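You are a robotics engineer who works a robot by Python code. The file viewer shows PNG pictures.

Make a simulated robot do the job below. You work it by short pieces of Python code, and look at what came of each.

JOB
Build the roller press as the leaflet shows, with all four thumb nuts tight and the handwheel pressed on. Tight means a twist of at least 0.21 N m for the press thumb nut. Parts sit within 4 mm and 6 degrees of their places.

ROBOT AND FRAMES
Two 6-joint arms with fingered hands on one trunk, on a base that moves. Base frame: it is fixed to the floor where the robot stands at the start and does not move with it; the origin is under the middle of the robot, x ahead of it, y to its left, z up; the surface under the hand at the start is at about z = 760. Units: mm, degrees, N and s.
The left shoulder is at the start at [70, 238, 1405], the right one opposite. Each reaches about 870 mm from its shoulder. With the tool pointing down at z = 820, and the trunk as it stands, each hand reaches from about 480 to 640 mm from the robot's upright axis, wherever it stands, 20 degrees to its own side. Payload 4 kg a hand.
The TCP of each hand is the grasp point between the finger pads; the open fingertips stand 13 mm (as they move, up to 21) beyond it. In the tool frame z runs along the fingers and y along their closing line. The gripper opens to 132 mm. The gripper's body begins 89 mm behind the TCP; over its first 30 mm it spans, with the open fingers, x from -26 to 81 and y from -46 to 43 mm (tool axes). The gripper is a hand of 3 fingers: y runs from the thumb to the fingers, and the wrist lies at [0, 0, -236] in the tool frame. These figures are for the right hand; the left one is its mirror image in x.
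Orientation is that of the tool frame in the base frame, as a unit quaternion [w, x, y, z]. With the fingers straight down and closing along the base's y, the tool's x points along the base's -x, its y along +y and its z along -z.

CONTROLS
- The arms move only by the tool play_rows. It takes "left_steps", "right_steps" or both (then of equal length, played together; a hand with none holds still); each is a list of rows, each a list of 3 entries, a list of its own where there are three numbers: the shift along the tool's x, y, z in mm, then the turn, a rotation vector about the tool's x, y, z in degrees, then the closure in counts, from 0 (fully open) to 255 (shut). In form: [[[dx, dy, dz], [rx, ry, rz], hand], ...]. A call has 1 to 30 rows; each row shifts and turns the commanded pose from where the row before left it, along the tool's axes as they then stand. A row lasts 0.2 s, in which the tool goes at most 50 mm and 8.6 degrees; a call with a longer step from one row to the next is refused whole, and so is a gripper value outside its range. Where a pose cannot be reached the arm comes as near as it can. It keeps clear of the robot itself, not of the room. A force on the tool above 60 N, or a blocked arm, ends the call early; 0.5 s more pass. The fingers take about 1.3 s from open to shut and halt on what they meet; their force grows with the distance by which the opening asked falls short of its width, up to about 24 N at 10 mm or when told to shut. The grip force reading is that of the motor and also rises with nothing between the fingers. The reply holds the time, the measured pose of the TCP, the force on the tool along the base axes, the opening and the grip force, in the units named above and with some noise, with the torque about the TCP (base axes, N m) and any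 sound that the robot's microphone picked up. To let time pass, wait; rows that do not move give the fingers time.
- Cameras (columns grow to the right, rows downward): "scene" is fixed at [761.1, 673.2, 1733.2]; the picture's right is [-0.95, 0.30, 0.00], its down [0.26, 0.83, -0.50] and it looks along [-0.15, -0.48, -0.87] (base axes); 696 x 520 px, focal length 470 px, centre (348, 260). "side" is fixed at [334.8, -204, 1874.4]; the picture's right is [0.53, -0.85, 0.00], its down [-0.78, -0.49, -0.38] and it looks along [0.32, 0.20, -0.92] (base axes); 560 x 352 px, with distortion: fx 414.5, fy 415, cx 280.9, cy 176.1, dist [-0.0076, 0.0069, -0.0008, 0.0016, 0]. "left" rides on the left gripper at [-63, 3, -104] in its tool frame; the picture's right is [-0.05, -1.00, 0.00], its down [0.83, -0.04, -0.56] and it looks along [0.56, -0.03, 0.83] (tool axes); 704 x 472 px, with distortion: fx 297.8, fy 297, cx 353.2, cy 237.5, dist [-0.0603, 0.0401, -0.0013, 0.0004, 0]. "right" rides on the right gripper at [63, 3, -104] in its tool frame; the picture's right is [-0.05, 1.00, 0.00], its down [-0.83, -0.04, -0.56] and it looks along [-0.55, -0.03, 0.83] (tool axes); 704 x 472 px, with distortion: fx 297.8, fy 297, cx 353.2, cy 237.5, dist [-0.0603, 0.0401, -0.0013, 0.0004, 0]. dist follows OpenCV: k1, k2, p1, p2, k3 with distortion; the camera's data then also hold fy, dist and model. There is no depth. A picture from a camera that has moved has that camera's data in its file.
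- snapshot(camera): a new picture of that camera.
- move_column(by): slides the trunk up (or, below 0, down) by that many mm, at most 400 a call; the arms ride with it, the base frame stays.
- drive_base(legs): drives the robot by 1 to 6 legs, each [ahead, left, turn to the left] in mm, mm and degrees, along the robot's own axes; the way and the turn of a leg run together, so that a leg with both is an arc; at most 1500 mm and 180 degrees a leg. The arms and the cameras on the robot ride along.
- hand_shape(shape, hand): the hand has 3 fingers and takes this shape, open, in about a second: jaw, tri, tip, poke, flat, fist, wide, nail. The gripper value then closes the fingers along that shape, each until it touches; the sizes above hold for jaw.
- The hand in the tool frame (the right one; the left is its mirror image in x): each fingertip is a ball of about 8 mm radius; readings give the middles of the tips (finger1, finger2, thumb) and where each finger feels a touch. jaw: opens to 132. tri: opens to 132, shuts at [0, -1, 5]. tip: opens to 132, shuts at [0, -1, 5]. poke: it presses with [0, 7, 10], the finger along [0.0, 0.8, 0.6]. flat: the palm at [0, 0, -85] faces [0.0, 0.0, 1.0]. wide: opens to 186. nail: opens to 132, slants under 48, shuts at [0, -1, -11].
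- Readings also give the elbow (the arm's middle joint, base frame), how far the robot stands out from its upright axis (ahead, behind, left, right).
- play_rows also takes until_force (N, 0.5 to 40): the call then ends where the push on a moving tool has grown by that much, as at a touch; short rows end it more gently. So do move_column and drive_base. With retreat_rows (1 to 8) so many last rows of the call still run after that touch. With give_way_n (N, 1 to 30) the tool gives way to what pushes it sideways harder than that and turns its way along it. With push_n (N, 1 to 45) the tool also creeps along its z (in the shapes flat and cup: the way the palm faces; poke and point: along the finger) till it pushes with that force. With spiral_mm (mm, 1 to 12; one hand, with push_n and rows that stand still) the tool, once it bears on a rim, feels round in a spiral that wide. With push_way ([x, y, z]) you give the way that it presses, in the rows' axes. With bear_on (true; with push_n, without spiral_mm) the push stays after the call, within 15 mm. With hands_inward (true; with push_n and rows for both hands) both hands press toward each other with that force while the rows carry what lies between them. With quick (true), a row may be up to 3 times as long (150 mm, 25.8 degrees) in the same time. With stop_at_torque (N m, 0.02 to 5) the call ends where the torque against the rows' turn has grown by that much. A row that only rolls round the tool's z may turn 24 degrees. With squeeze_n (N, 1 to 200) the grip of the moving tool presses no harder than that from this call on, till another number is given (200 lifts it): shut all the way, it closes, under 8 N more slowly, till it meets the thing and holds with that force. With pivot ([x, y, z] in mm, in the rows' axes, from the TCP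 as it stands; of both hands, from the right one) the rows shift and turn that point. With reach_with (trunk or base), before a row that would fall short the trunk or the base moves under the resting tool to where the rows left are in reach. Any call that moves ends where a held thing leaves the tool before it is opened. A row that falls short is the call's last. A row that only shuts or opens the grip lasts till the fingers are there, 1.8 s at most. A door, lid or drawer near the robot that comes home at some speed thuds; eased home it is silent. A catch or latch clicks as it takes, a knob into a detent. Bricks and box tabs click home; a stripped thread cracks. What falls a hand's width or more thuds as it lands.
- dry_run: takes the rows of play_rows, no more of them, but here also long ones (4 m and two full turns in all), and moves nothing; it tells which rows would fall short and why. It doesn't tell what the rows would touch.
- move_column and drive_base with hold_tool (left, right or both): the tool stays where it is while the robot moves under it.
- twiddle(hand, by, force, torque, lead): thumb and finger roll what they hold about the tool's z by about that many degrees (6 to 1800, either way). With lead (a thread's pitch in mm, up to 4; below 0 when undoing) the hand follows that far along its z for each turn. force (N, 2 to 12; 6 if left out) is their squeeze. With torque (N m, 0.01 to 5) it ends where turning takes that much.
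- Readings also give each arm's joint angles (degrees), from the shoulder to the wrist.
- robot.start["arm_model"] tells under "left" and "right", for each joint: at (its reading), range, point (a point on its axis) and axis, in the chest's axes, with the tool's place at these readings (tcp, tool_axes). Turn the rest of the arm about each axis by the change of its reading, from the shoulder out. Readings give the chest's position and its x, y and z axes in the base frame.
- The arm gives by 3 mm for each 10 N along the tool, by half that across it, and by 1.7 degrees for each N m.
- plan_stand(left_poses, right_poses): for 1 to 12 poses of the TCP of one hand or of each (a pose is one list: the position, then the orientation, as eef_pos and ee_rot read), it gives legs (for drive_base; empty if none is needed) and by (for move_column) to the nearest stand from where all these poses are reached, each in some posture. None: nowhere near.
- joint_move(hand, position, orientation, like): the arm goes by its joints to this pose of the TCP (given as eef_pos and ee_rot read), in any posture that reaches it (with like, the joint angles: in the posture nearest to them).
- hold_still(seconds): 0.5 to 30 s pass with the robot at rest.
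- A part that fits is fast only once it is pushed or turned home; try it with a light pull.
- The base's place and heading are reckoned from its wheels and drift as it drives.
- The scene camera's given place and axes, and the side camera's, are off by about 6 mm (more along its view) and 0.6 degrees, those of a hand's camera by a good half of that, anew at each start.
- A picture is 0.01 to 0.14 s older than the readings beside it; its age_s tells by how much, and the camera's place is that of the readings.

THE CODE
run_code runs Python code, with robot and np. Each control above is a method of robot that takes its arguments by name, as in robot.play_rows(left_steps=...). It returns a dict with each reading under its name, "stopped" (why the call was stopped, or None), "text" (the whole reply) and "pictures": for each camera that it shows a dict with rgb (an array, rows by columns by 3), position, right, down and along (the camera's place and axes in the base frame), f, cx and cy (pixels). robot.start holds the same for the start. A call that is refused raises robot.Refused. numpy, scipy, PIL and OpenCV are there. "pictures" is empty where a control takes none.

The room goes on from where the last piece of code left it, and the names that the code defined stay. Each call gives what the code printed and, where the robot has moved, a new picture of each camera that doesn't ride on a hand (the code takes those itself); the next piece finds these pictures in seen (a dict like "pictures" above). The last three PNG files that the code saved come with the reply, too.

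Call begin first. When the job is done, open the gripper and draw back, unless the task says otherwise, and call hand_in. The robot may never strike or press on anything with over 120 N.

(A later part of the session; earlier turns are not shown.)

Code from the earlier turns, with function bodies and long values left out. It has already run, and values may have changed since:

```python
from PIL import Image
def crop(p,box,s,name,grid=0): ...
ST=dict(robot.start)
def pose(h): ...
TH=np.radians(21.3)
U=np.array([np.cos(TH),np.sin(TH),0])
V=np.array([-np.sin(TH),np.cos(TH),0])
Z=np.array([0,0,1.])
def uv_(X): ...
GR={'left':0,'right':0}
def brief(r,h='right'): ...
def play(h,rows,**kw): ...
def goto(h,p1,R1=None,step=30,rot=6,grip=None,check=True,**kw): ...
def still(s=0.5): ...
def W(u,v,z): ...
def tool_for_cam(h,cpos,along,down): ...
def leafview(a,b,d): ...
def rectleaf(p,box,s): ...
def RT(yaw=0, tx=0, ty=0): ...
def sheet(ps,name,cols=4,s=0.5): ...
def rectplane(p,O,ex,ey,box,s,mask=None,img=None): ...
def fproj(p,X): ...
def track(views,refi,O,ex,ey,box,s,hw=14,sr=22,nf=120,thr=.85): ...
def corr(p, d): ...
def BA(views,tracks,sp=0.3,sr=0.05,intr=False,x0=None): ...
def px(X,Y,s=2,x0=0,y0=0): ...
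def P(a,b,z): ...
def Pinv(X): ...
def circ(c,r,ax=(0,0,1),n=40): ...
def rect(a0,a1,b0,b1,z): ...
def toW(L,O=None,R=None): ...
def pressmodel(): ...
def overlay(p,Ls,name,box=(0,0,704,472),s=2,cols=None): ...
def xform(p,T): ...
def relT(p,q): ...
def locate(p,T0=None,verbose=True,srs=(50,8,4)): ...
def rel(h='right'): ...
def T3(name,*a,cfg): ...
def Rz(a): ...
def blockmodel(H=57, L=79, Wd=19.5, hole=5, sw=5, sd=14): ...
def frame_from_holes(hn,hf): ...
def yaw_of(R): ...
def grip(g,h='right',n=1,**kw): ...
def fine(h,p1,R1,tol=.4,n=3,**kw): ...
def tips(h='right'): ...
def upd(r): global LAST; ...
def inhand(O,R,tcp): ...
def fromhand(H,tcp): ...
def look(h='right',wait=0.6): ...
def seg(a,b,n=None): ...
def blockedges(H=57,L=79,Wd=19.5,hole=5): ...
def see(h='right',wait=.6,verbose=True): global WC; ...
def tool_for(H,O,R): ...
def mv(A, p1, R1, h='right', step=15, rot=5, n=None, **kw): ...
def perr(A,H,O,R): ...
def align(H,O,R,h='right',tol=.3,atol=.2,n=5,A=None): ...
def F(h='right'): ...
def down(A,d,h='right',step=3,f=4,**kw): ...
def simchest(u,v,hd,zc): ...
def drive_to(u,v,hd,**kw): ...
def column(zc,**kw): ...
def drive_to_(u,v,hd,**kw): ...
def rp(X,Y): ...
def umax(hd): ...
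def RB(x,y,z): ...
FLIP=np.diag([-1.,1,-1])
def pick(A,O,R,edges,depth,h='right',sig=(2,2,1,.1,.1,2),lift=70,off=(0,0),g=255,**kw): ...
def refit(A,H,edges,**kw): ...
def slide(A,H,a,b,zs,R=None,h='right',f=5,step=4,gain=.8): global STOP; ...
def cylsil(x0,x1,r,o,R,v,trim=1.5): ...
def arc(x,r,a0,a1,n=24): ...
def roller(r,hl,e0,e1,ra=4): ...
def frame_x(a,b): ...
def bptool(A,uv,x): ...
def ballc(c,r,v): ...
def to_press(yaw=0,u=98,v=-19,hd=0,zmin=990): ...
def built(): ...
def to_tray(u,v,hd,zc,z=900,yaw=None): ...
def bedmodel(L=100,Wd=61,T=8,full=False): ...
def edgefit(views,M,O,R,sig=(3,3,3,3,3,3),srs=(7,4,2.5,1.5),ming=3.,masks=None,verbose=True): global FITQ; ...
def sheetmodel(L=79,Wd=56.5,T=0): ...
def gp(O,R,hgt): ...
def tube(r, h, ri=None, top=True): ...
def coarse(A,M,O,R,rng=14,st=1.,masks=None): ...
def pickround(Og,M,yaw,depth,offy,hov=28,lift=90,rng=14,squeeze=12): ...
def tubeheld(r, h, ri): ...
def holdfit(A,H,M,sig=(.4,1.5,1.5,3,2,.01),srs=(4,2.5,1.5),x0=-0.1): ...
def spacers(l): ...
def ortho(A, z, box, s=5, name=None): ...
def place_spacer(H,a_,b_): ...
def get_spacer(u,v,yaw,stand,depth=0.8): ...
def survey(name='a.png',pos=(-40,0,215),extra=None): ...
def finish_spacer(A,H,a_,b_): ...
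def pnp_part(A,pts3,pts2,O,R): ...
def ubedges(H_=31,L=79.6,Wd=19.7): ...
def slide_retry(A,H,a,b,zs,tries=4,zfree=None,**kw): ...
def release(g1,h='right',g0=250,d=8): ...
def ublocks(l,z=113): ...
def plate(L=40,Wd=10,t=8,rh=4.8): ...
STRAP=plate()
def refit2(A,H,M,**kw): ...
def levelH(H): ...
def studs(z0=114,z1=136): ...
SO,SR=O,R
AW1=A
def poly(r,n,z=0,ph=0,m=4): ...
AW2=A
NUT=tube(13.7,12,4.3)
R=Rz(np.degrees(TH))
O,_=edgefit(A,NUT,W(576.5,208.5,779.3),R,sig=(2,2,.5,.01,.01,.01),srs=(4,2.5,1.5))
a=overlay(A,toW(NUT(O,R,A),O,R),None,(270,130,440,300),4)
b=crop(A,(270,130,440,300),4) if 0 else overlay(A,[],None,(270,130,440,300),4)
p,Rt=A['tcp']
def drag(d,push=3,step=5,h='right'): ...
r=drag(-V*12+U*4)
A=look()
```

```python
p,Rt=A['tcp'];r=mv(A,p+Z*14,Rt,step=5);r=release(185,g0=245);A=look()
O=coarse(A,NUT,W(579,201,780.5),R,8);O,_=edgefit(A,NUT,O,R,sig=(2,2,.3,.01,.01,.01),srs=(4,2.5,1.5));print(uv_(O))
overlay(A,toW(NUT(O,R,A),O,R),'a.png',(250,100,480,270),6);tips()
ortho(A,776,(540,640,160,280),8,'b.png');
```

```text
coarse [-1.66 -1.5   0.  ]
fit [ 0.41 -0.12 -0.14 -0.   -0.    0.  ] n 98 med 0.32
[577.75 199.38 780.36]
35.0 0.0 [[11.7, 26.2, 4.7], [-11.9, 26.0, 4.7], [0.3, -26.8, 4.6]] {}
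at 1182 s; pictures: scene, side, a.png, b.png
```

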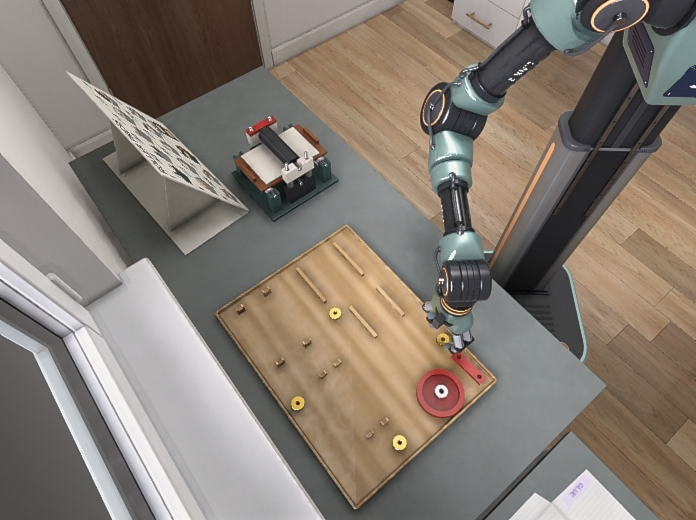

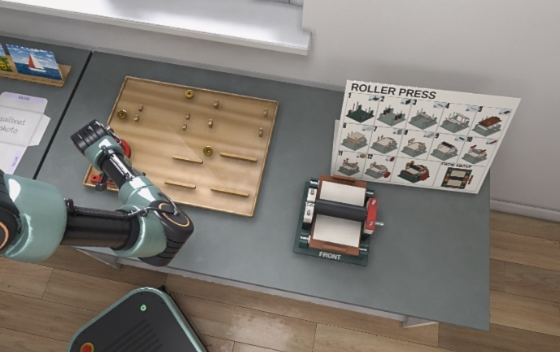

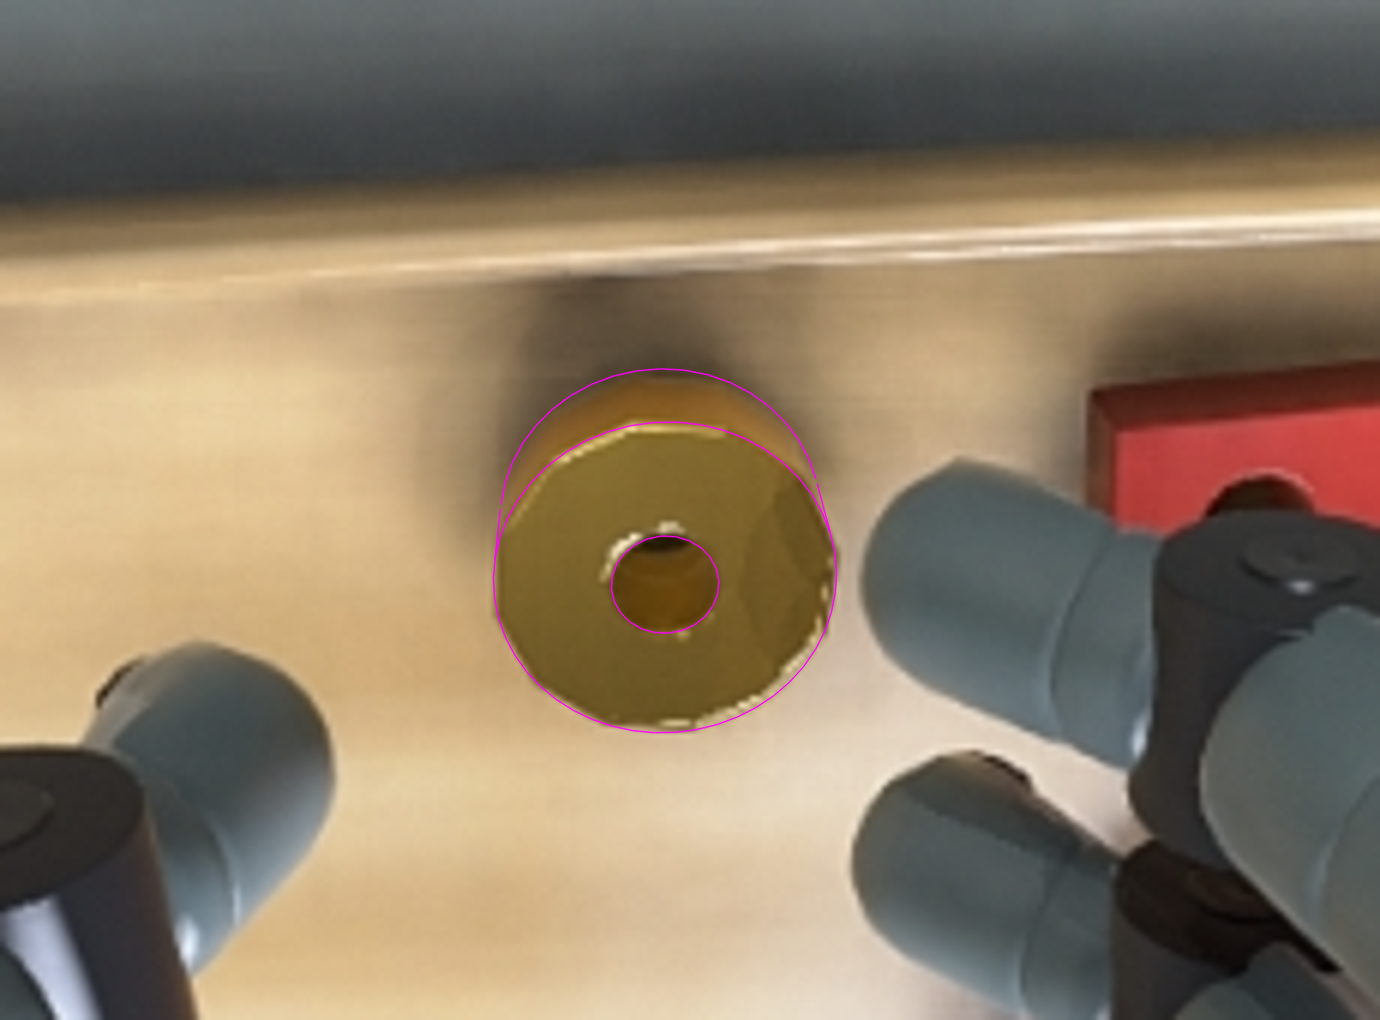

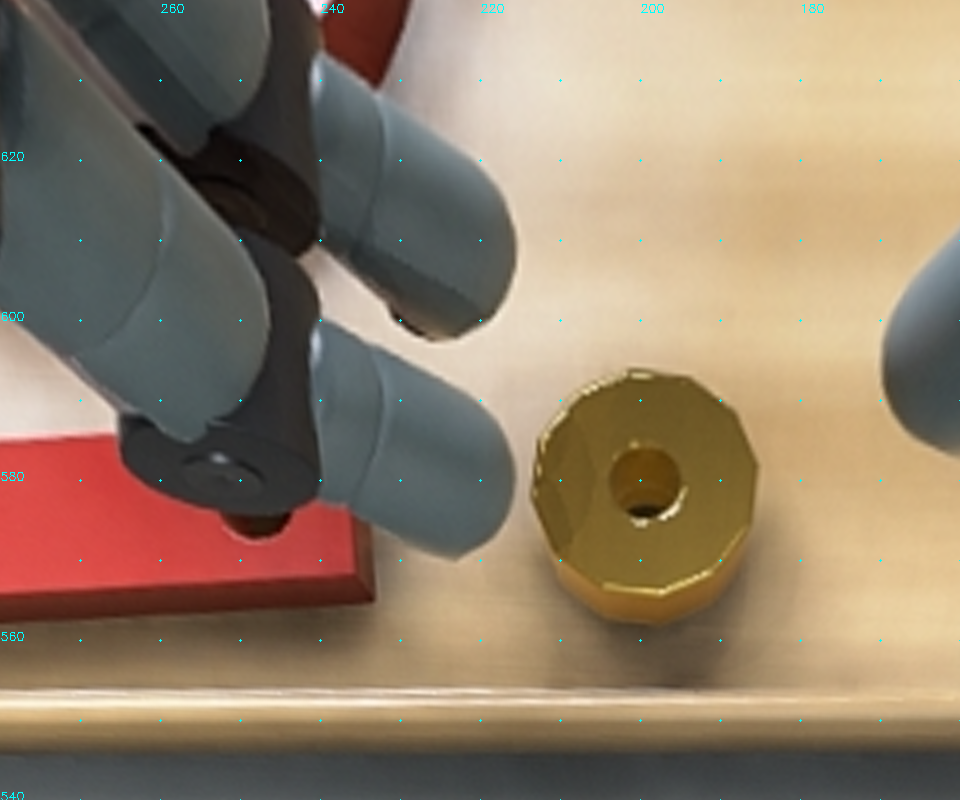

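```python
r=grip(192,n=2);A=look()
r=mv(A,O-V*3+U*.3+Z*16,RT(0),step=5);A=look();O,_=edgefit(A,NUT,O,R,sig=(2,2,.3,.01,.01,.01),srs=(4,2.5,1.5))
r=mv(A,O-V*3+U*.3+Z*1.5,RT(0),step=2,until_force=2.5);brief(r)
A=look();O,_=edgefit(A,NUT,O,R,sig=(2,2,.3,.01,.01,.01),srs=(4,2.5,1.5));print(inhand(O,R,A['tcp'])[0])
a=overlay(A,toW(NUT(O,R,A),O,R),None,(290,150,430,290),5)
assert not r['stopped']
r=grip(255,n=3,squeeze_n=10);tips();A=look();H=inhand(O,R,A['tcp'])
p,Rt=A['tcp'];r=mv(A,p+Z*5,Rt,step=2.5);A=look();tips();print(F())
H=refit2(A,H,NUT,sig=(2,2,1,2,2,.01),srs=(5,2.5,1.5))
o,r_=fromhand(H,A['tcp']);b=overlay(A,toW(NUT(o,r_,A),o,r_),None,(290,150,430,290),5)
Image.fromarray(np.hstack([a,b])).save('a.png')
```

```text
fit [ 0.58  1.54 -0.05 -0.   -0.    0.  ] n 102 med 0.33
t=1187.2 stop=None p=[468.1 394.9 781.7] uvz=[579.57 197.89 781.7 ] F=[0.5, -0.7, 0.6] T=[-0.03, 0.02, 0.0] w=31.5 g=0.0
fit [ 1.7   0.44  0.06 -0.    0.   -0.  ] n 77 med 0.55
[1.53 3.36 1.77]
16.1 7.2 [[12.1, 17.2, 5.5], [-11.8, 14.6, 5.5], [-0.1, -18.7, 3.6]] {'right_touch': [[7.1, 13.1, 6.5], [-7.0, 11.2, 4.9], [0.2, -12.2, 3.8]]}
16.0 6.9 [[12.1, 17.2, 5.5], [-11.8, 14.6, 5.5], [-0.1, -18.7, 3.6]] {'right_touch': [[7.2, 13.4, 6.1], [-6.5, 10.3, 5.9], [0.3, -11.7, 4.0]]}
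[ 0.21  0.4  -0.83]
fit [ 1.6  -2.03 -0.    0.23 -0.07  0.  ] n 60 med 0.33
  H [0.03 1.35 1.88] axes [-1. -0.  0.] [-0.   -0.01 -1.  ]
at 1191 s; pictures: scene, side, a.png
```

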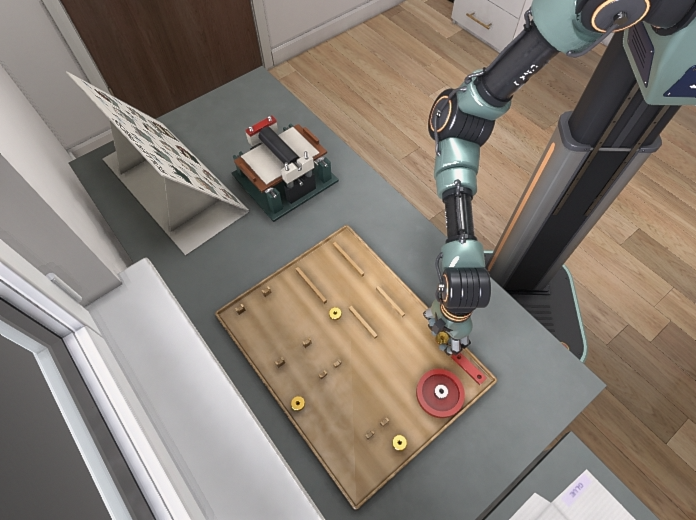

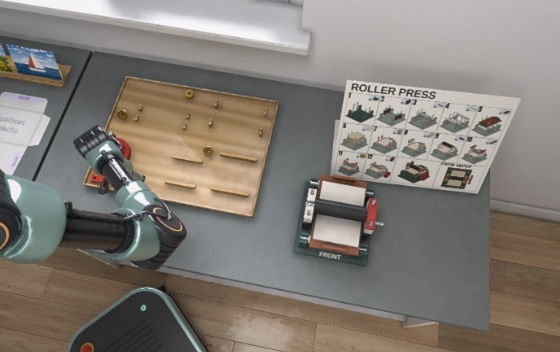

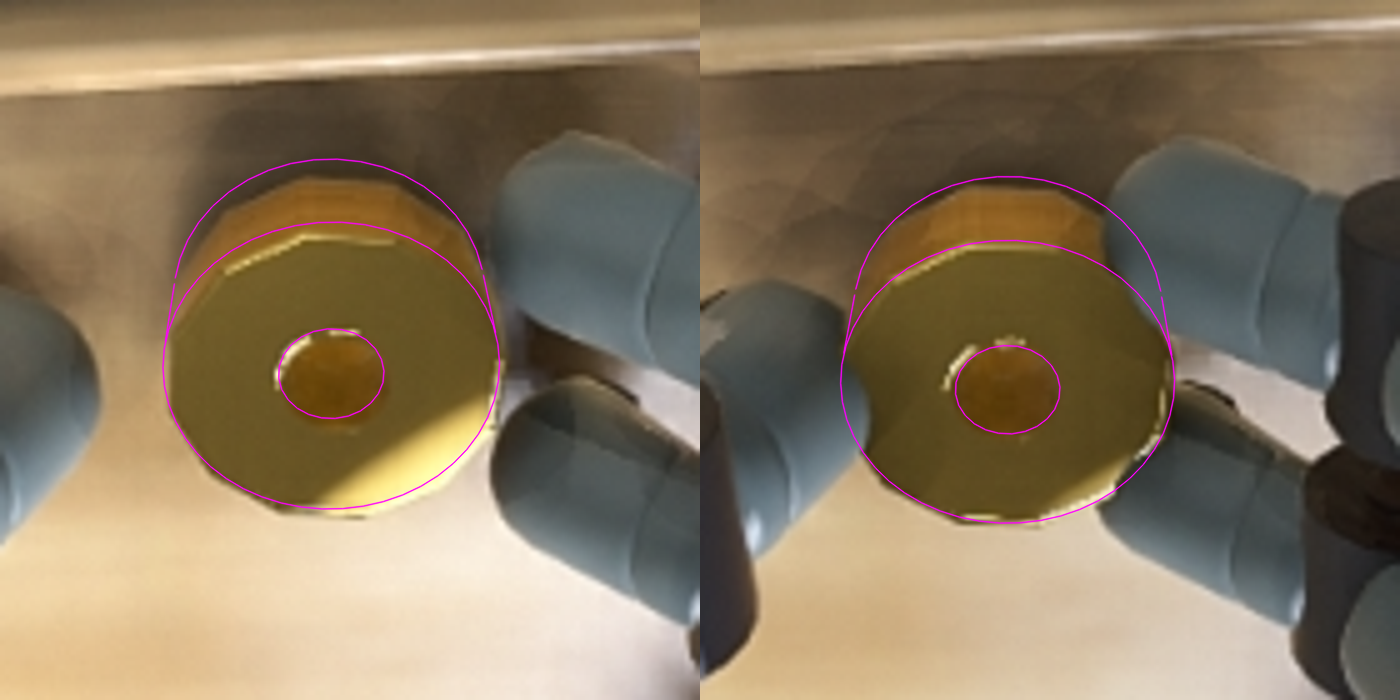

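```python
p,Rt=A['tcp'];r=mv(A,W(635,160,788),Rt,step=10,until_force=4);brief(r)
A=look();r=mv(A,W(635,160,779),Rt,step=1.5,until_force=2);brief(r)
r=release(185,g0=235,d=6);A=look();p,Rt=A['tcp'];r=mv(A,p+Z*30,Rt,step=8)
A=look();O=coarse(A,NUT,W(635,161,780.5),R,8);O,_=edgefit(A,NUT,O,R,sig=(2,2,.3,.01,.01,.01),srs=(4,2.5,1.5));print(uv_(O));N2=O
r=goto('right',SO+Z*30,SR@Rz(-90)@FLIP,step=20);r=grip(200,n=2);A=look()
SO,SR=edgefit(A,STRAP,SO,SR,sig=(3,3,1,.1,.1,2),srs=(7,4,2.5,1.5));print(uv_(SO),yaw_of(SR))
overlay(A,toW(STRAP(SO,SR,A),SO,SR),'a.png',(130,80,634,370),3);tips()
```

```text
t=1194.4 stop=None p=[535.  382.2 788.5] uvz=[637.29 161.75 788.5 ] F=[-0.2, -1.7, -1.5] T=[0.01, 0.03, 0.0] w=16.6 g=7.0
   right_touch [[7.3, 13.0, 5.7], [-6.6, 11.2, 5.2], [0.3, -11.7, 4.3]]
t=1197.0 stop=stopped in row 7 (right hand): the force on the tool changed by as much as was asked; the commanded pose now lies on the row's line, as far along as the tool got p=[534.  379.3 781.2] uvz=[635.3  159.41 781.2 ] F=[0.7, -0.8, 0.1] T=[-0.01, -0.01, 0.0] w=16.9 g=8.1
   right_touch [[7.4, 13.0, 6.4], [-6.6, 11.2, 4.8], [0.4, -12.1, 3.6]]
coarse [-1.29 -0.57  0.  ]
fit [ 0.74  0.22  0.02 -0.   -0.   -0.  ] n 103 med 0.41
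[634.45 160.65 780.52]
fit [-0.15  0.38 -0.19  0.02 -0.    0.33] n 111 med 0.42
[576.64 277.65 775.36] 93.46968020000355
28.1 0.0 [[11.7, 22.5, 5.1], [-12.0, 21.6, 4.5], [0.0, -23.2, 4.2]] {}
at 1205 s; pictures: scene, side, a.png
```

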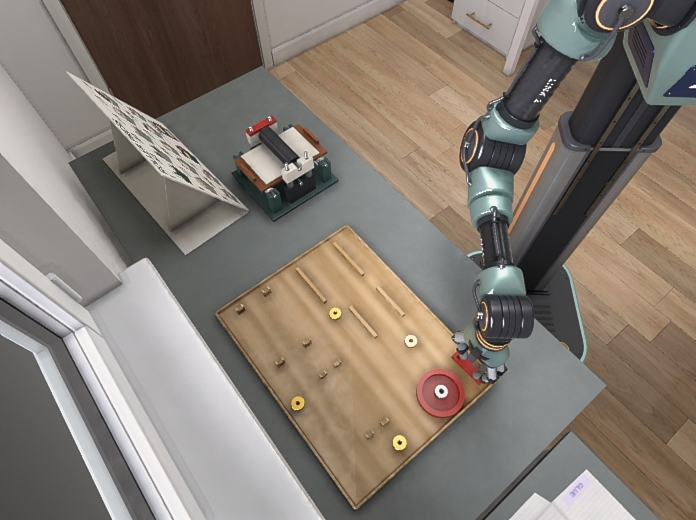

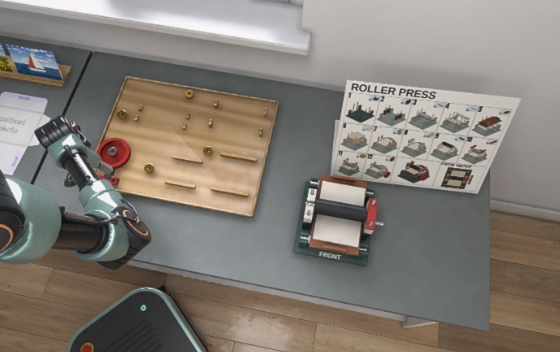

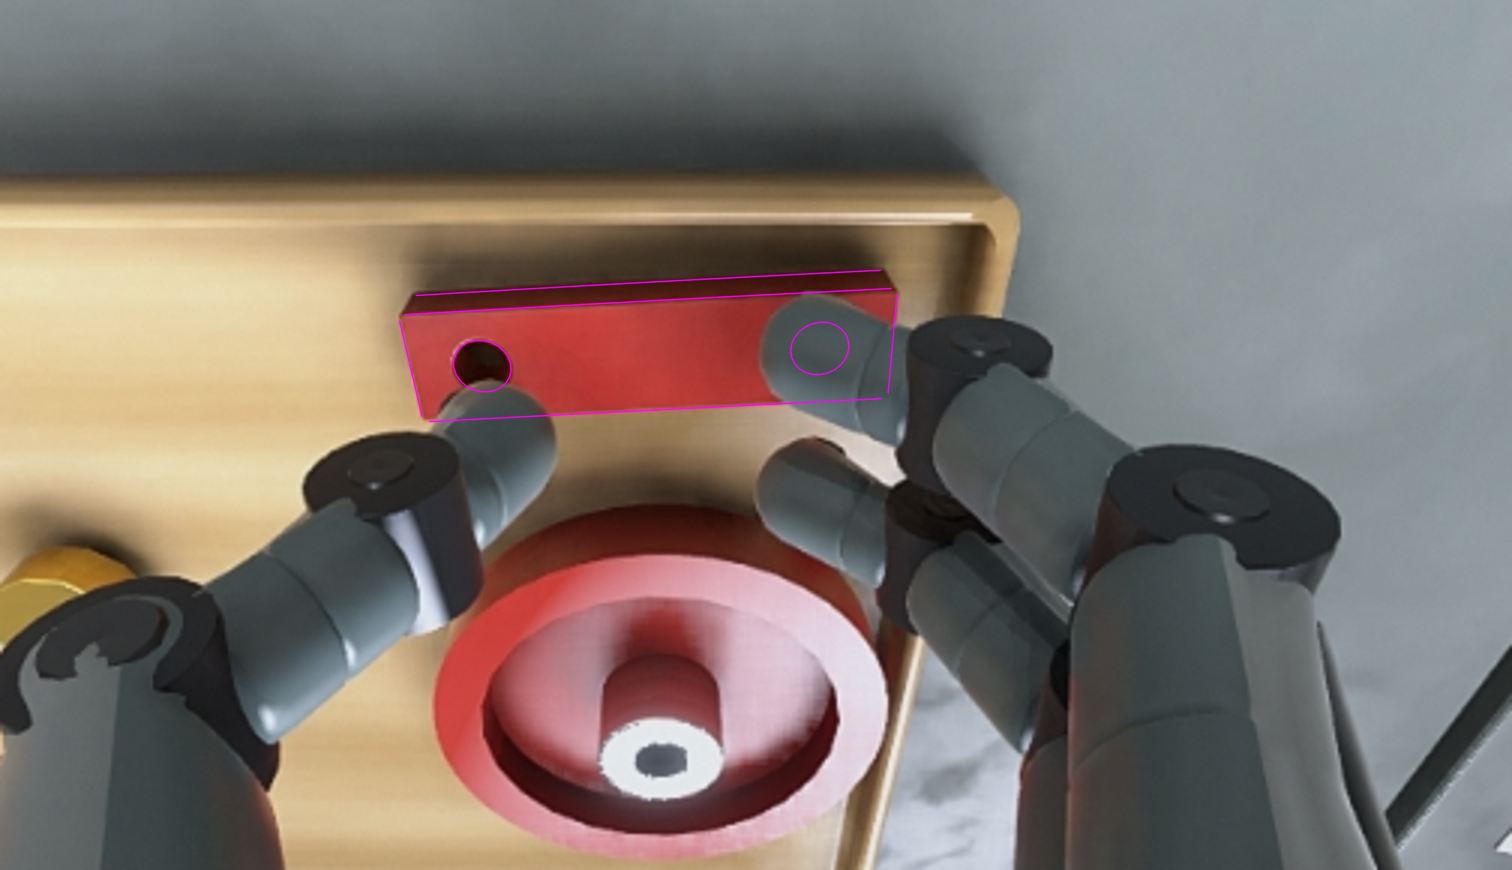

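```python
Rg=SR@Rz(-90)@FLIP
r=grip(0,n=2);tips();A=look()
th=np.array(ST['right_fingertips'][2]);hole=SO-SR[:,0]*28
def tcp_for_tip(tip,X,Rt): return X-Rt@np.array([tip[0],tip[1],0])
r=mv(A,tcp_for_tip([0,th[1]],hole,Rg)+Z*20,Rg,step=10);A=look()
SO,SR=edgefit(A,STRAP,SO,SR,sig=(3,3,1,.1,.1,2),srs=(5,2.5,1.5));hole=SO-SR[:,0]*28
r=mv(A,tcp_for_tip([0,th[1]],hole,Rg)+Z*8,Rg,step=1.2,until_force=2);brief(r);A=look();print(A['tcp'][0][2]-SO[2])
a=overlay(A,toW(STRAP(SO,SR,A),SO,SR),None,(60,120,400,300),3)
r=drag(-V*30+U*2,push=2,step=3);brief(r)
A=look();b=overlay(A,[],None,(60,120,400,300),3);Image.fromarray(np.vstack([a,b])).save('a.png')
```

```text
131.9 0.2 [[12.2, 73.7, 5.5], [-12.4, 73.9, 5.2], [0.0, -75.0, 4.1]] {}
fit [ 0.54 -0.22 -0.08  0.02  0.   -0.3 ] n 137 med 0.31
t=1212.2 stop=stopped in row 10 (right hand): the force on the tool changed by as much as was asked; the commanded pose now lies on the row's line, as far along as the tool got p=[416.7 509.5 787.2] uvz=[573.31 323.33 787.2 ] F=[-0.3, 0.7, 0.8] T=[-0.07, -0.01, -0.02] w=131.9 g=0.1
   right_touch [None, None, [0.4, -78.4, 11.9]]
11.889875029357654
t=1216.0 stop=None p=[430.2 483.1 788.2] uvz=[576.3  293.83 788.2 ] F=[0.3, 1.4, 2.1] T=[-0.1, -0.07, 0.04] w=131.9 g=0.1
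   right_touch [None, None, [0.5, -78.6, 11.1]]
at 1217 s; pictures: scene, side, a.png
```

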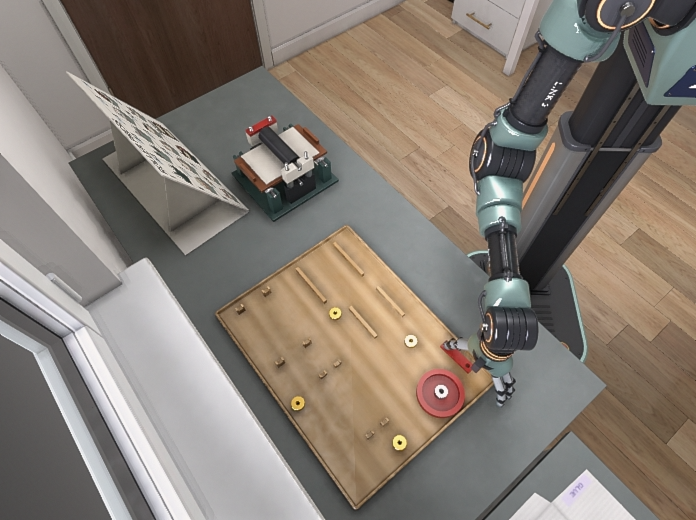

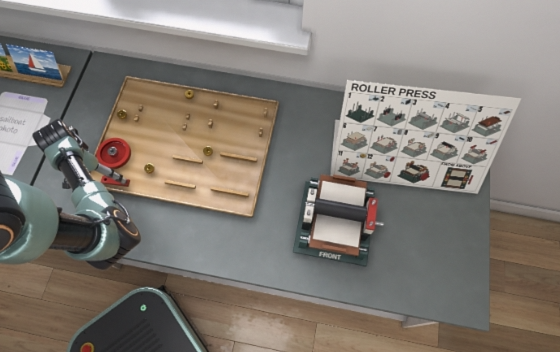

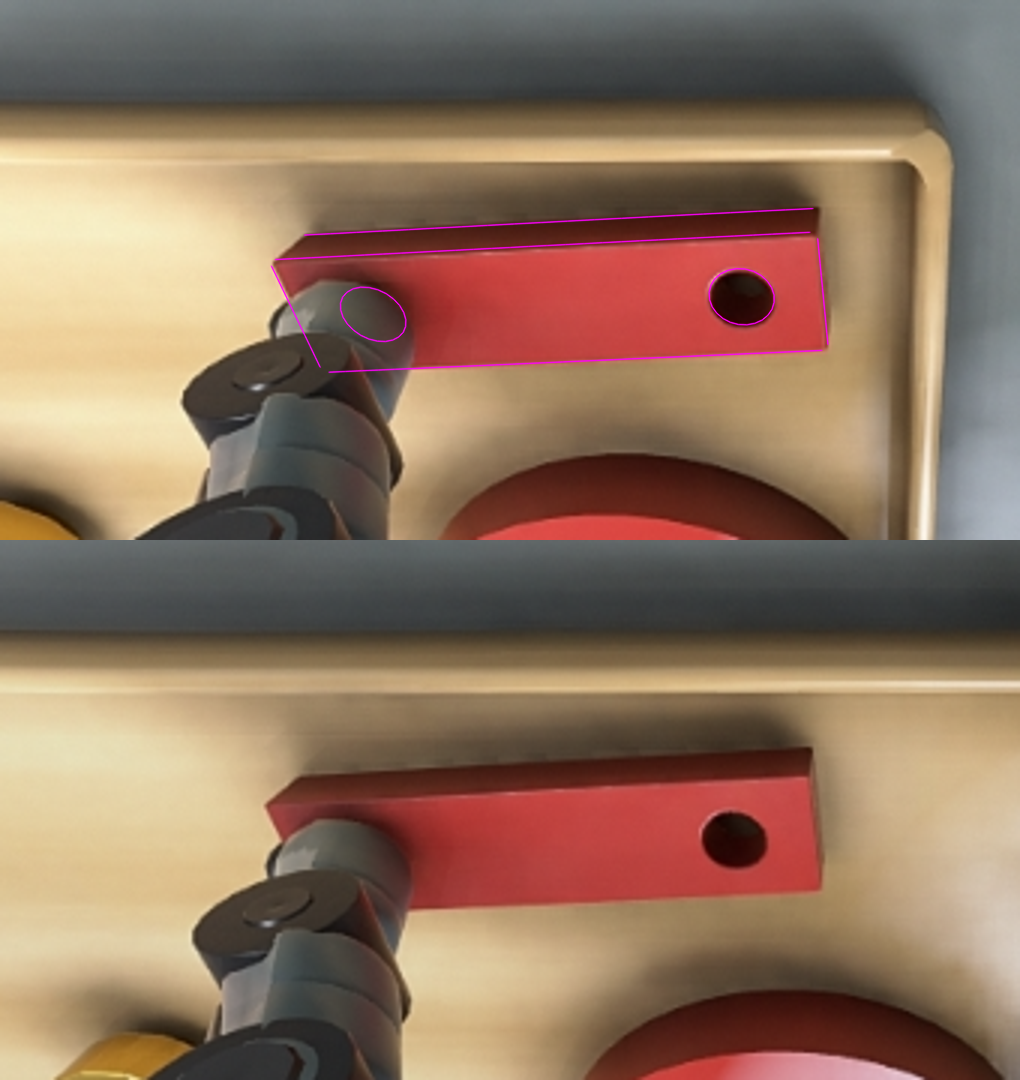

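```python
p,Rt=A['tcp'];r=mv(A,p+Z*15,Rt,step=5)
O=SO-V*30+U*2;R=SR
r=goto('right',O+Z*28,Rg,step=15);r=grip(84,n=2);A=look()
O,R=edgefit(A,STRAP,O,R,sig=(3,3,1,.1,.1,2),srs=(7,4,2.5,1.5));Rg=R@Rz(-90)@FLIP;print(uv_(O),yaw_of(R))
r=mv(A,O+Z*13,Rg,step=4,until_force=3);assert not r['stopped']
A=look();O,R=edgefit(A,STRAP,O,R,sig=(3,3,1,.1,.1,2),srs=(4,2.5,1.5));Rg=R@Rz(-90)@FLIP;print(inhand(O,R,A['tcp'])[0])
r=mv(A,O+Z*3.5,Rg,step=1.2,until_force=2.5);brief(r);A=look()
O,R=edgefit(A,STRAP,O,R,sig=(3,3,1,.1,.1,2),srs=(4,2.5,1.5));h=inhand(O,R,A['tcp'])[0];print(h,F())
assert abs(h[0])<1.2 and h[2]<5.8
r=grip(255,n=3,squeeze_n=10);tips();A=look();O,R=edgefit(A,STRAP,O,R,sig=(3,3,1,.3,1,2),srs=(4,2.5,1.5));H=inhand(O,R,A['tcp']);print(H[0],F())
p,Rt=A['tcp'];r=mv(A,p+Z*8,Rt,step=2);still(2);A=look();tips();print(F())
H=refit2(A,levelH(H),STRAP,sig=(2,2,2,.3,1,2),srs=(4,2.5,1.5))
o,r_=fromhand(H,A['tcp']);overlay(A,toW(STRAP(o,r_,A),o,r_),'a.png',(200,150,500,290),5);
```

```text
fit [-1.68  1.17  1.21  0.02  0.    0.56] n 150 med 0.28
[577.75 246.46 776.49] 93.73247600996815
fit [-0.56 -0.39 -0.73  0.02  0.   -0.29] n 141 med 0.25
[ 0.14 -1.03 12.66]
t=1225.5 stop=None p=[451.7 440.6 780.8] uvz=[580.89 246.42 780.8 ] F=[0.1, 0.4, 1.3] T=[-0.01, 0.06, 0.05] w=87.7 g=0.0
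   right_touch [[8.2, 54.9, 14.3], [-14.5, 55.6, 14.1], None]
fit [ 1.01 -0.48  0.89  0.02 -0.   -0.03] n 137 med 0.25
[0.82 0.81 4.65] [ 0.06 -0.18  1.09]
74.4 9.9 [[12.0, 45.2, 4.7], [-12.3, 43.5, 5.6], [0.2, -47.2, 4.3]] {'right_touch': [[10.7, 39.9, 5.4], [-9.3, 41.2, 8.6], [-0.1, -39.8, 4.1]]}
fit [ 0.94  0.44  0.06  0.   -0.24 -1.16] n 74 med 0.42
[1.19 1.61 3.47] [0.26 0.34 2.23]
69.5 9.9 [[11.9, 46.0, 4.7], [-11.9, 36.1, 4.9], [0.1, -45.0, 4.3]] {'right_touch': [[10.8, 41.1, 4.3], [-4.7, 36.6, 4.3], [-0.5, -39.2, 4.7]]}
[ 0.01  0.49 -0.39]
fit [ 0.13 -0.58 -0.57 -0.02 -0.02 -0.53] n 75 med 0.46
  H [0.61 1.73 4.04] axes [-0.03  1.   -0.  ] [ 0. -0. -1.]
at 1232 s; pictures: scene, side, a.png
```

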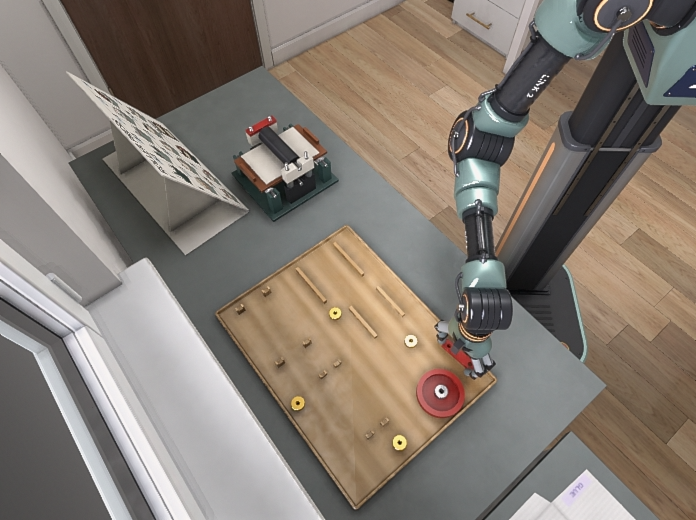

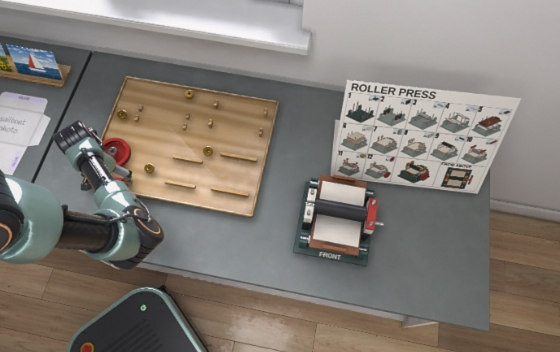

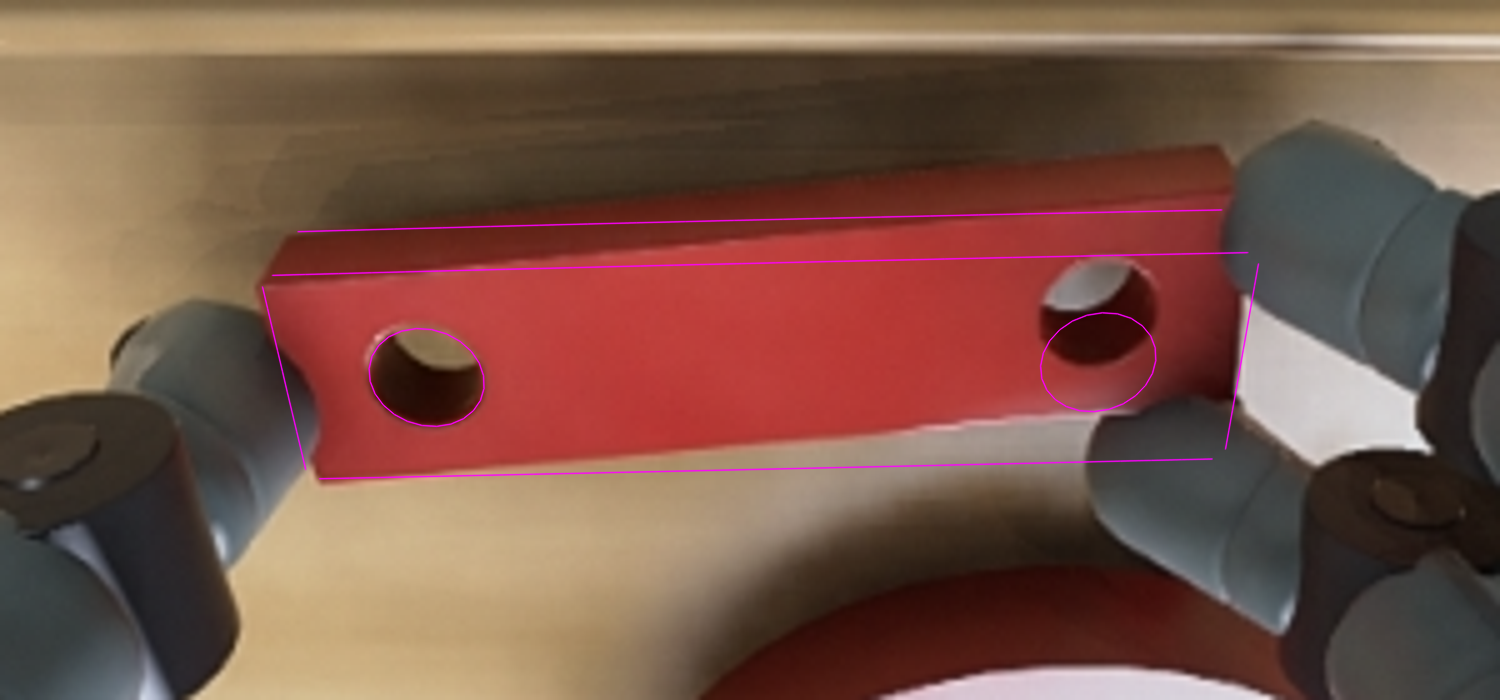

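```python
p,Rt=A['tcp'];r=mv(A,p-Z*9,Rt,step=1.2,until_force=2);brief(r)
r=release(84,g0=150,d=6);A=look();p,Rt=A['tcp'];r=mv(A,p+Z*5,Rt,step=2);A=look()
O,R=fromhand(H,A['tcp']);R=Rz(np.degrees(TH)+yaw_of(R)+4.5);O=O.copy();O[2]=775.5;O=coarse(A,STRAP,O,R,6)
O,R=edgefit(A,STRAP,O,R,sig=(3,3,1,.1,.1,2),srs=(7,4,2.5,1.5));print(uv_(O),yaw_of(R),inhand(O,R,A['tcp'])[0])
overlay(A,toW(STRAP(O,R,A),O,R),'a.png',(130,80,634,370),3);tips()
```

```text
t=1234.2 stop=stopped in row 8 (right hand): the force on the tool changed by as much as was asked; the commanded pose now lies on the row's line, as far along as the tool got p=[451.  440.5 780. ] uvz=[580.2  246.58 780.  ] F=[-0.3, -0.2, -0.5] T=[-0.02, 0.03, 0.0] w=69.5 g=9.6
   right_touch [[11.5, 41.0, 4.9], [-4.9, 37.4, 4.1], [-0.1, -38.8, 3.4]]
coarse [-2.23 -0.21  0.  ]
fit [-0.25 -0.25 -0.38  0.03  0.    0.7 ] n 143 med 0.29
[575.5  248.13 775.12] 97.06624851550897 [ 2.56  1.43 10.23]
87.1 0.1 [[11.7, 51.7, 4.8], [-11.6, 52.1, 6.7], [-0.1, -52.8, 4.3]] {}
at 1240 s; pictures: scene, side, a.png
```

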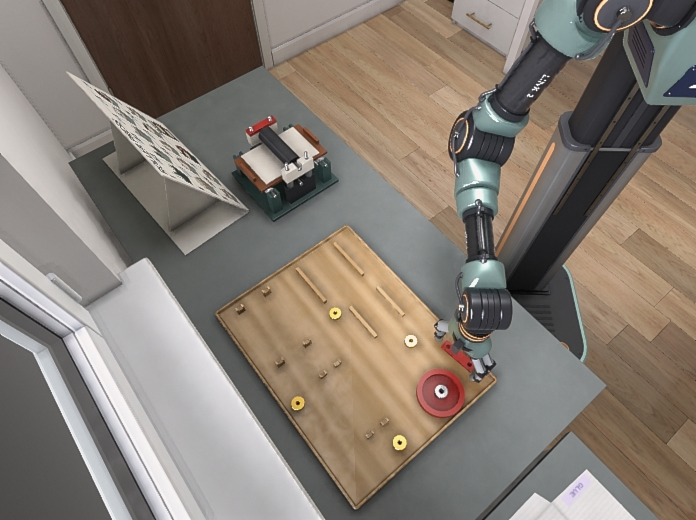

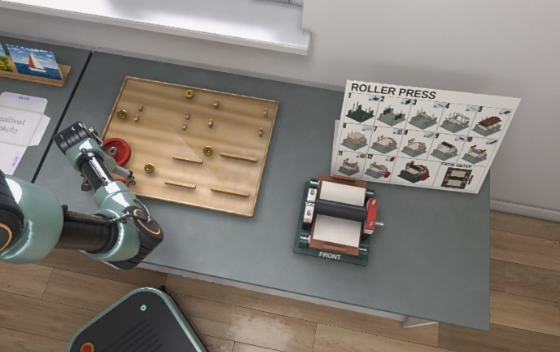

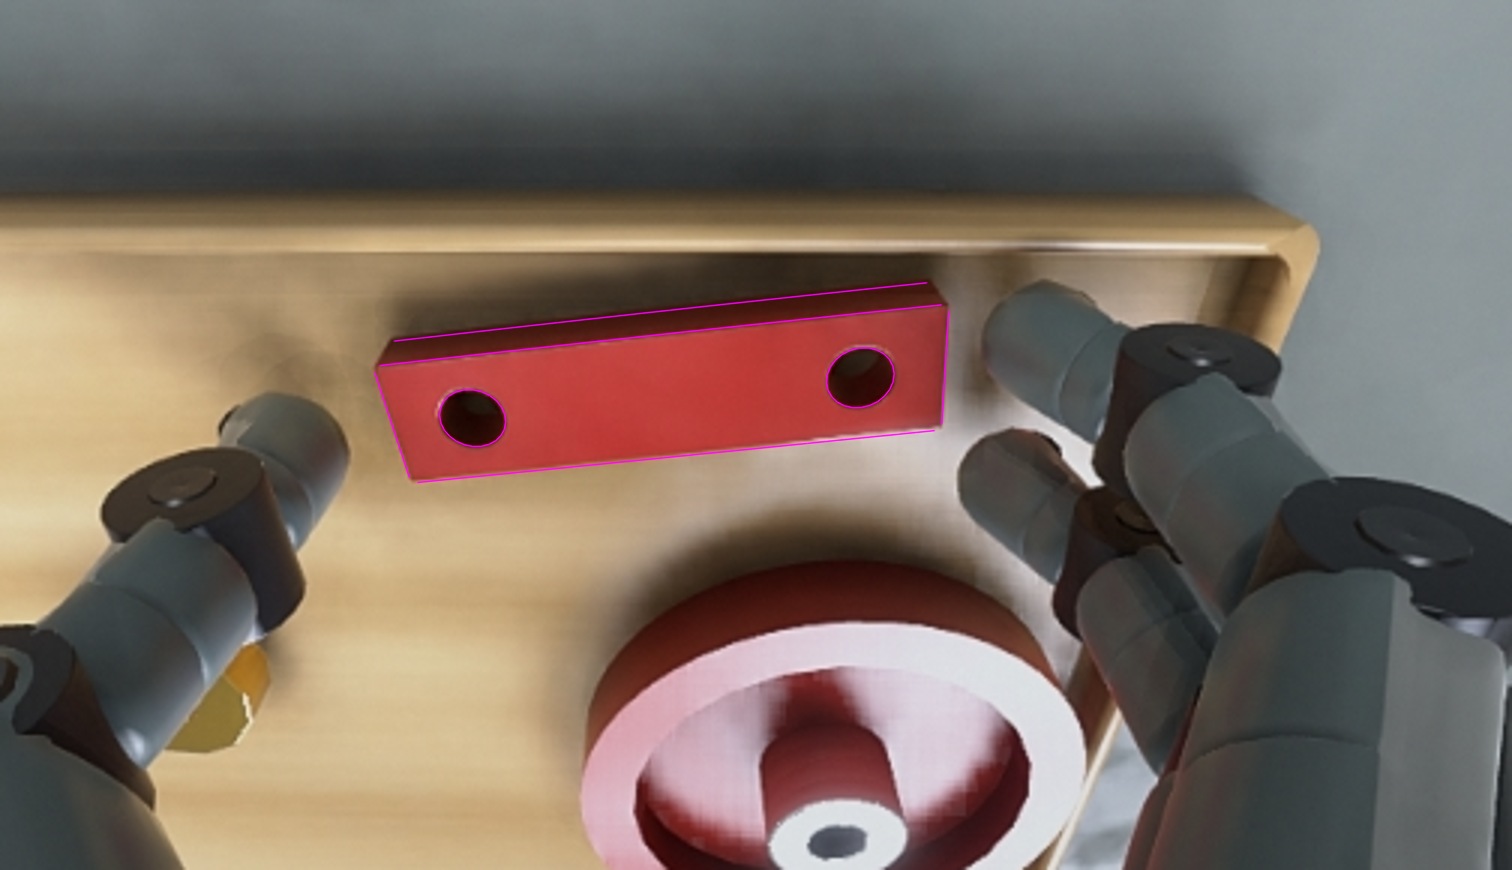

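```python
p,Rt=A['tcp'];r=mv(A,p+Z*22,Rt,step=6);r=grip(0,n=2);A=look()
hole=O+R[:,0]*28;Rg=RT(3)
r=mv(A,tcp_for_tip([0,-76.5],hole,Rg)+Z*22,Rg,step=15);A=look()
O,R=edgefit(A,STRAP,O,R,sig=(3,3,1,.1,.1,2),srs=(5,2.5,1.5));hole=O+R[:,0]*28
r=mv(A,tcp_for_tip([0,-76.5],hole,Rg)+Z*8,Rg,step=1.2,until_force=2);brief(r)
r=drag(U*9-V*3,push=2,step=2);brief(r)
A=look();p,Rt=A['tcp'];r=mv(A,p+Z*15,Rt,step=5)
O=O+U*4.5-V*3;R=Rz(np.degrees(TH)+88);Rg=R@Rz(-90)@FLIP
r=goto('right',O+Z*28,Rg,step=15);r=grip(84,n=2);A=look()
O=coarse(A,STRAP,O,R,6);O,R=edgefit(A,STRAP,O,R,sig=(3,3,1,.1,.1,3),srs=(10,7,4,2.5,1.5));Rg=R@Rz(-90)@FLIP;print(uv_(O),yaw_of(R))
overlay(A,toW(STRAP(O,R,A),O,R),'a.png',(130,80,634,370),3);tips()
```

```text
fit [-0.45 -0.01  0.03  0.02  0.   -0.01] n 141 med 0.42
t=1248.9 stop=stopped in row 13 (right hand): the force on the tool changed by as much as was asked; the commanded pose now lies on the row's line, as far along as the tool got p=[403.5 534.  787.1] uvz=[569.91 350.95 787.1 ] F=[-1.2, 0.2, 2.2] T=[-0.11, -0.09, 0.0] w=131.4 g=0.1
   right_touch [None, None, [-2.6, -73.6, 11.5]]
t=1251.0 stop=None p=[412.  534.1 787.6] uvz=[577.87 347.96 787.6 ] F=[0.0, 0.0, 1.6] T=[-0.11, -0.01, -0.04] w=131.3 g=0.0
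   right_touch [None, None, [-1.6, -75.7, 10.8]]
coarse [ 0.93 -0.36  0.  ]
fit [-0.05 -1.92 -0.01  0.02  0.    5.34] n 150 med 0.27
[582.91 244.21 775.15] 93.34255251086266
88.5 0.1 [[12.3, 52.6, 5.0], [-12.6, 52.1, 5.5], [0.0, -53.2, 4.2]] {}
at 1257 s; pictures: scene, side, a.png
```

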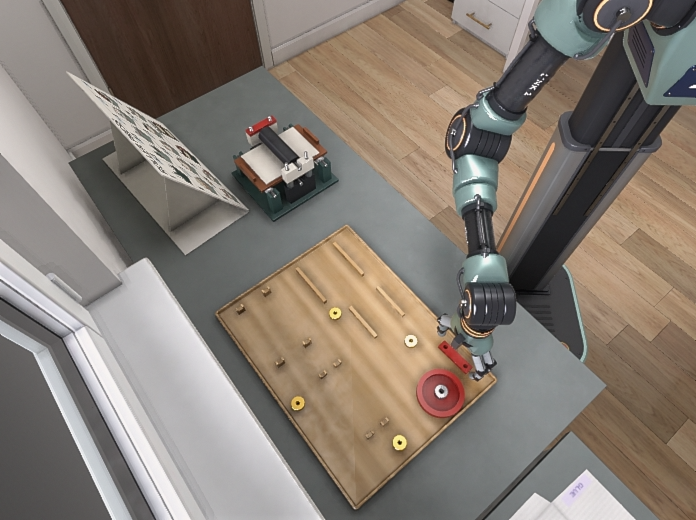

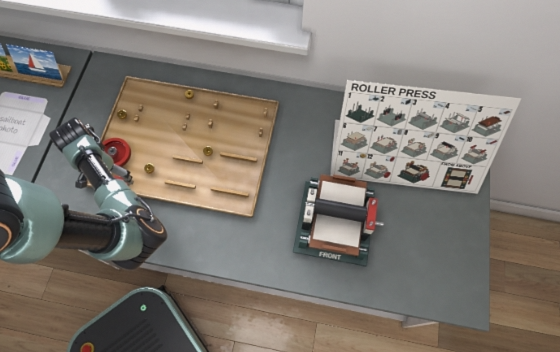

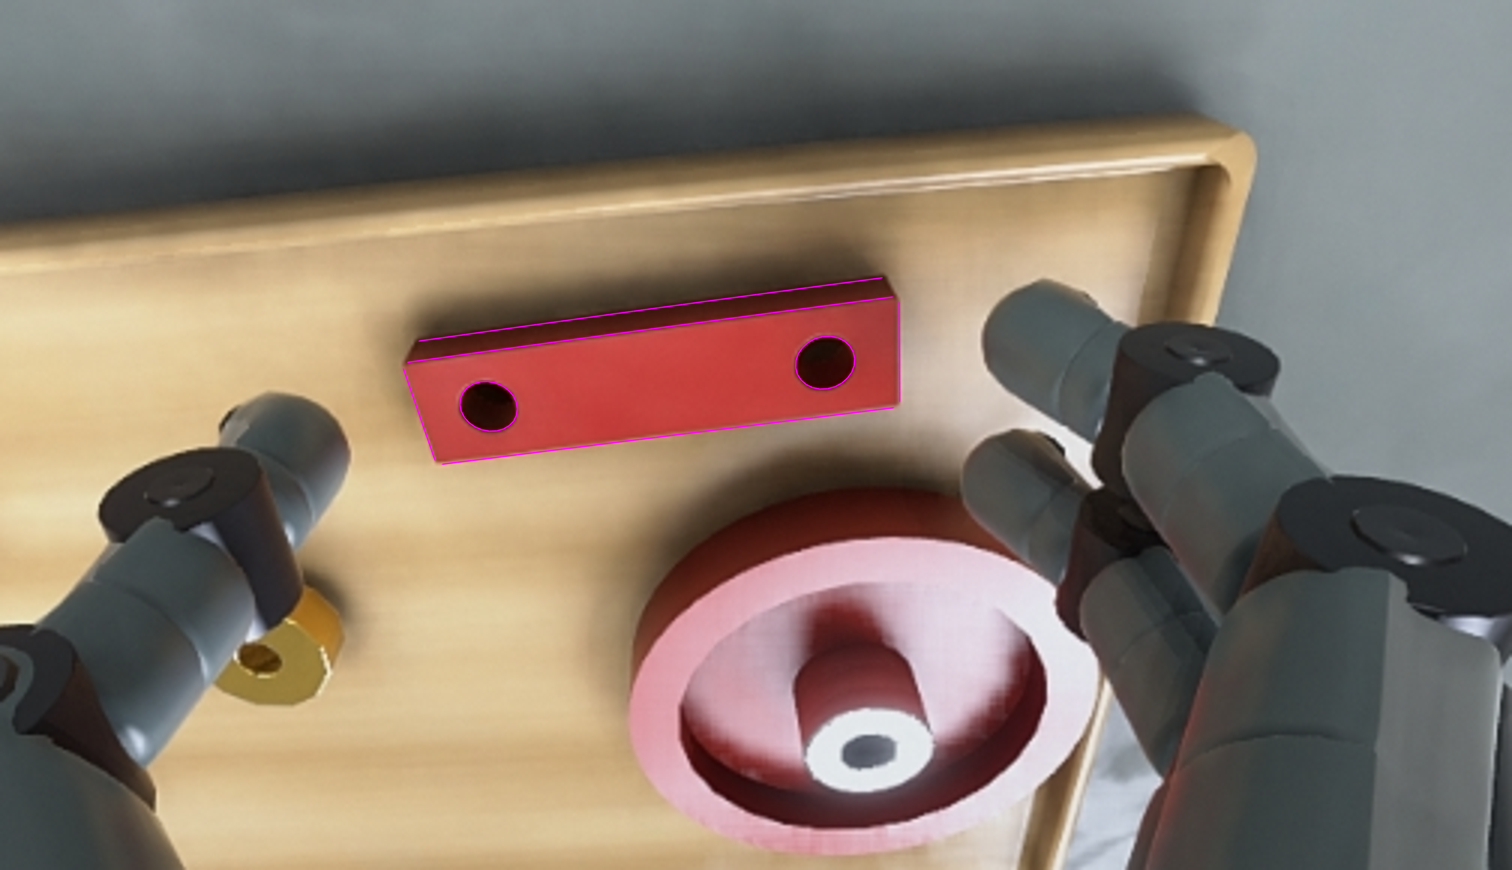

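```python
r=mv(A,O+Z*12,Rg,step=4,until_force=3);assert not r['stopped']
for i in range(7):
    A=look();O,R=edgefit(A,STRAP,O,R,sig=(3,3,1,.1,.1,2),srs=(4,2.5,1.5),verbose=False);Rg=R@Rz(-90)@FLIP
    h=inhand(O,R,A['tcp']);e=h[0]+h[1][:,0]*40;print(h[0],e)
    if abs(e[0]-.2)<.35 and 4.7<h[0][2]<5.7 and abs(h[0][1]+.7)<1.2: break
    p=A['tcp'][0];t=O+Z*5.2-Rg@np.array([.2,-.7,0]);t[:2]=p[:2]+.7*(t[:2]-p[:2])
    r=mv(A,t,Rg,step=1.5,until_force=2.5)
r=grip(255,n=3,squeeze_n=8);tips();A=look();O,R=edgefit(A,STRAP,O,R,sig=(3,3,1,.3,1,2),srs=(4,2.5,1.5));H=inhand(O,R,A['tcp']);print(H[0],F())
p,Rt=A['tcp'];r=mv(A,p+Z*8,Rt,step=2);still(3);A=look();tips();print(F())
H=refit2(A,levelH(H),STRAP,sig=(2,2,2,.3,1,2),srs=(4,2.5,1.5))
o,r_=fromhand(H,A['tcp']);overlay(A,toW(STRAP(o,r_,A),o,r_),'a.png',(200,150,500,290),5);
```

```text
[ 0.65 -0.19 12.28] [ 0.83 39.81 12.24]
[-0.24 -1.08  4.61] [-0.46 38.92  4.8 ]
[ 0.95 -0.8   5.81] [ 1.03 39.2   5.76]
[ 0.42 -0.94  5.22] [ 0.55 39.06  5.1 ]
74.7 7.7 [[12.8, 44.9, 5.0], [-12.0, 43.9, 5.2], [0.0, -48.4, 3.6]] {'right_touch': [[10.8, 39.3, 6.2], [-8.0, 39.6, 7.0], [0.2, -41.5, 4.8]]}
fit [ 0.37  0.62 -0.16  0.17  0.33  0.96] n 129 med 0.36
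[ 1.05 -0.81  5.69] [0.09 0.3  0.48]
74.4 7.6 [[12.7, 44.8, 6.0], [-11.9, 42.6, 5.3], [0.0, -48.4, 3.6]] {'right_touch': [[10.4, 39.4, 6.2], [-6.7, 39.2, 4.6], [0.1, -41.9, 4.6]]}
[ 0.01  0.02 -0.62]
fit [-0.06  0.14 -0.01  0.15 -0.34  0.11] n 134 med 0.35
  H [ 1.19 -0.87  5.7 ] axes [ 0.02  1.   -0.  ] [-0. -0. -1.]
at 1271 s; pictures: scene, side, a.png
```

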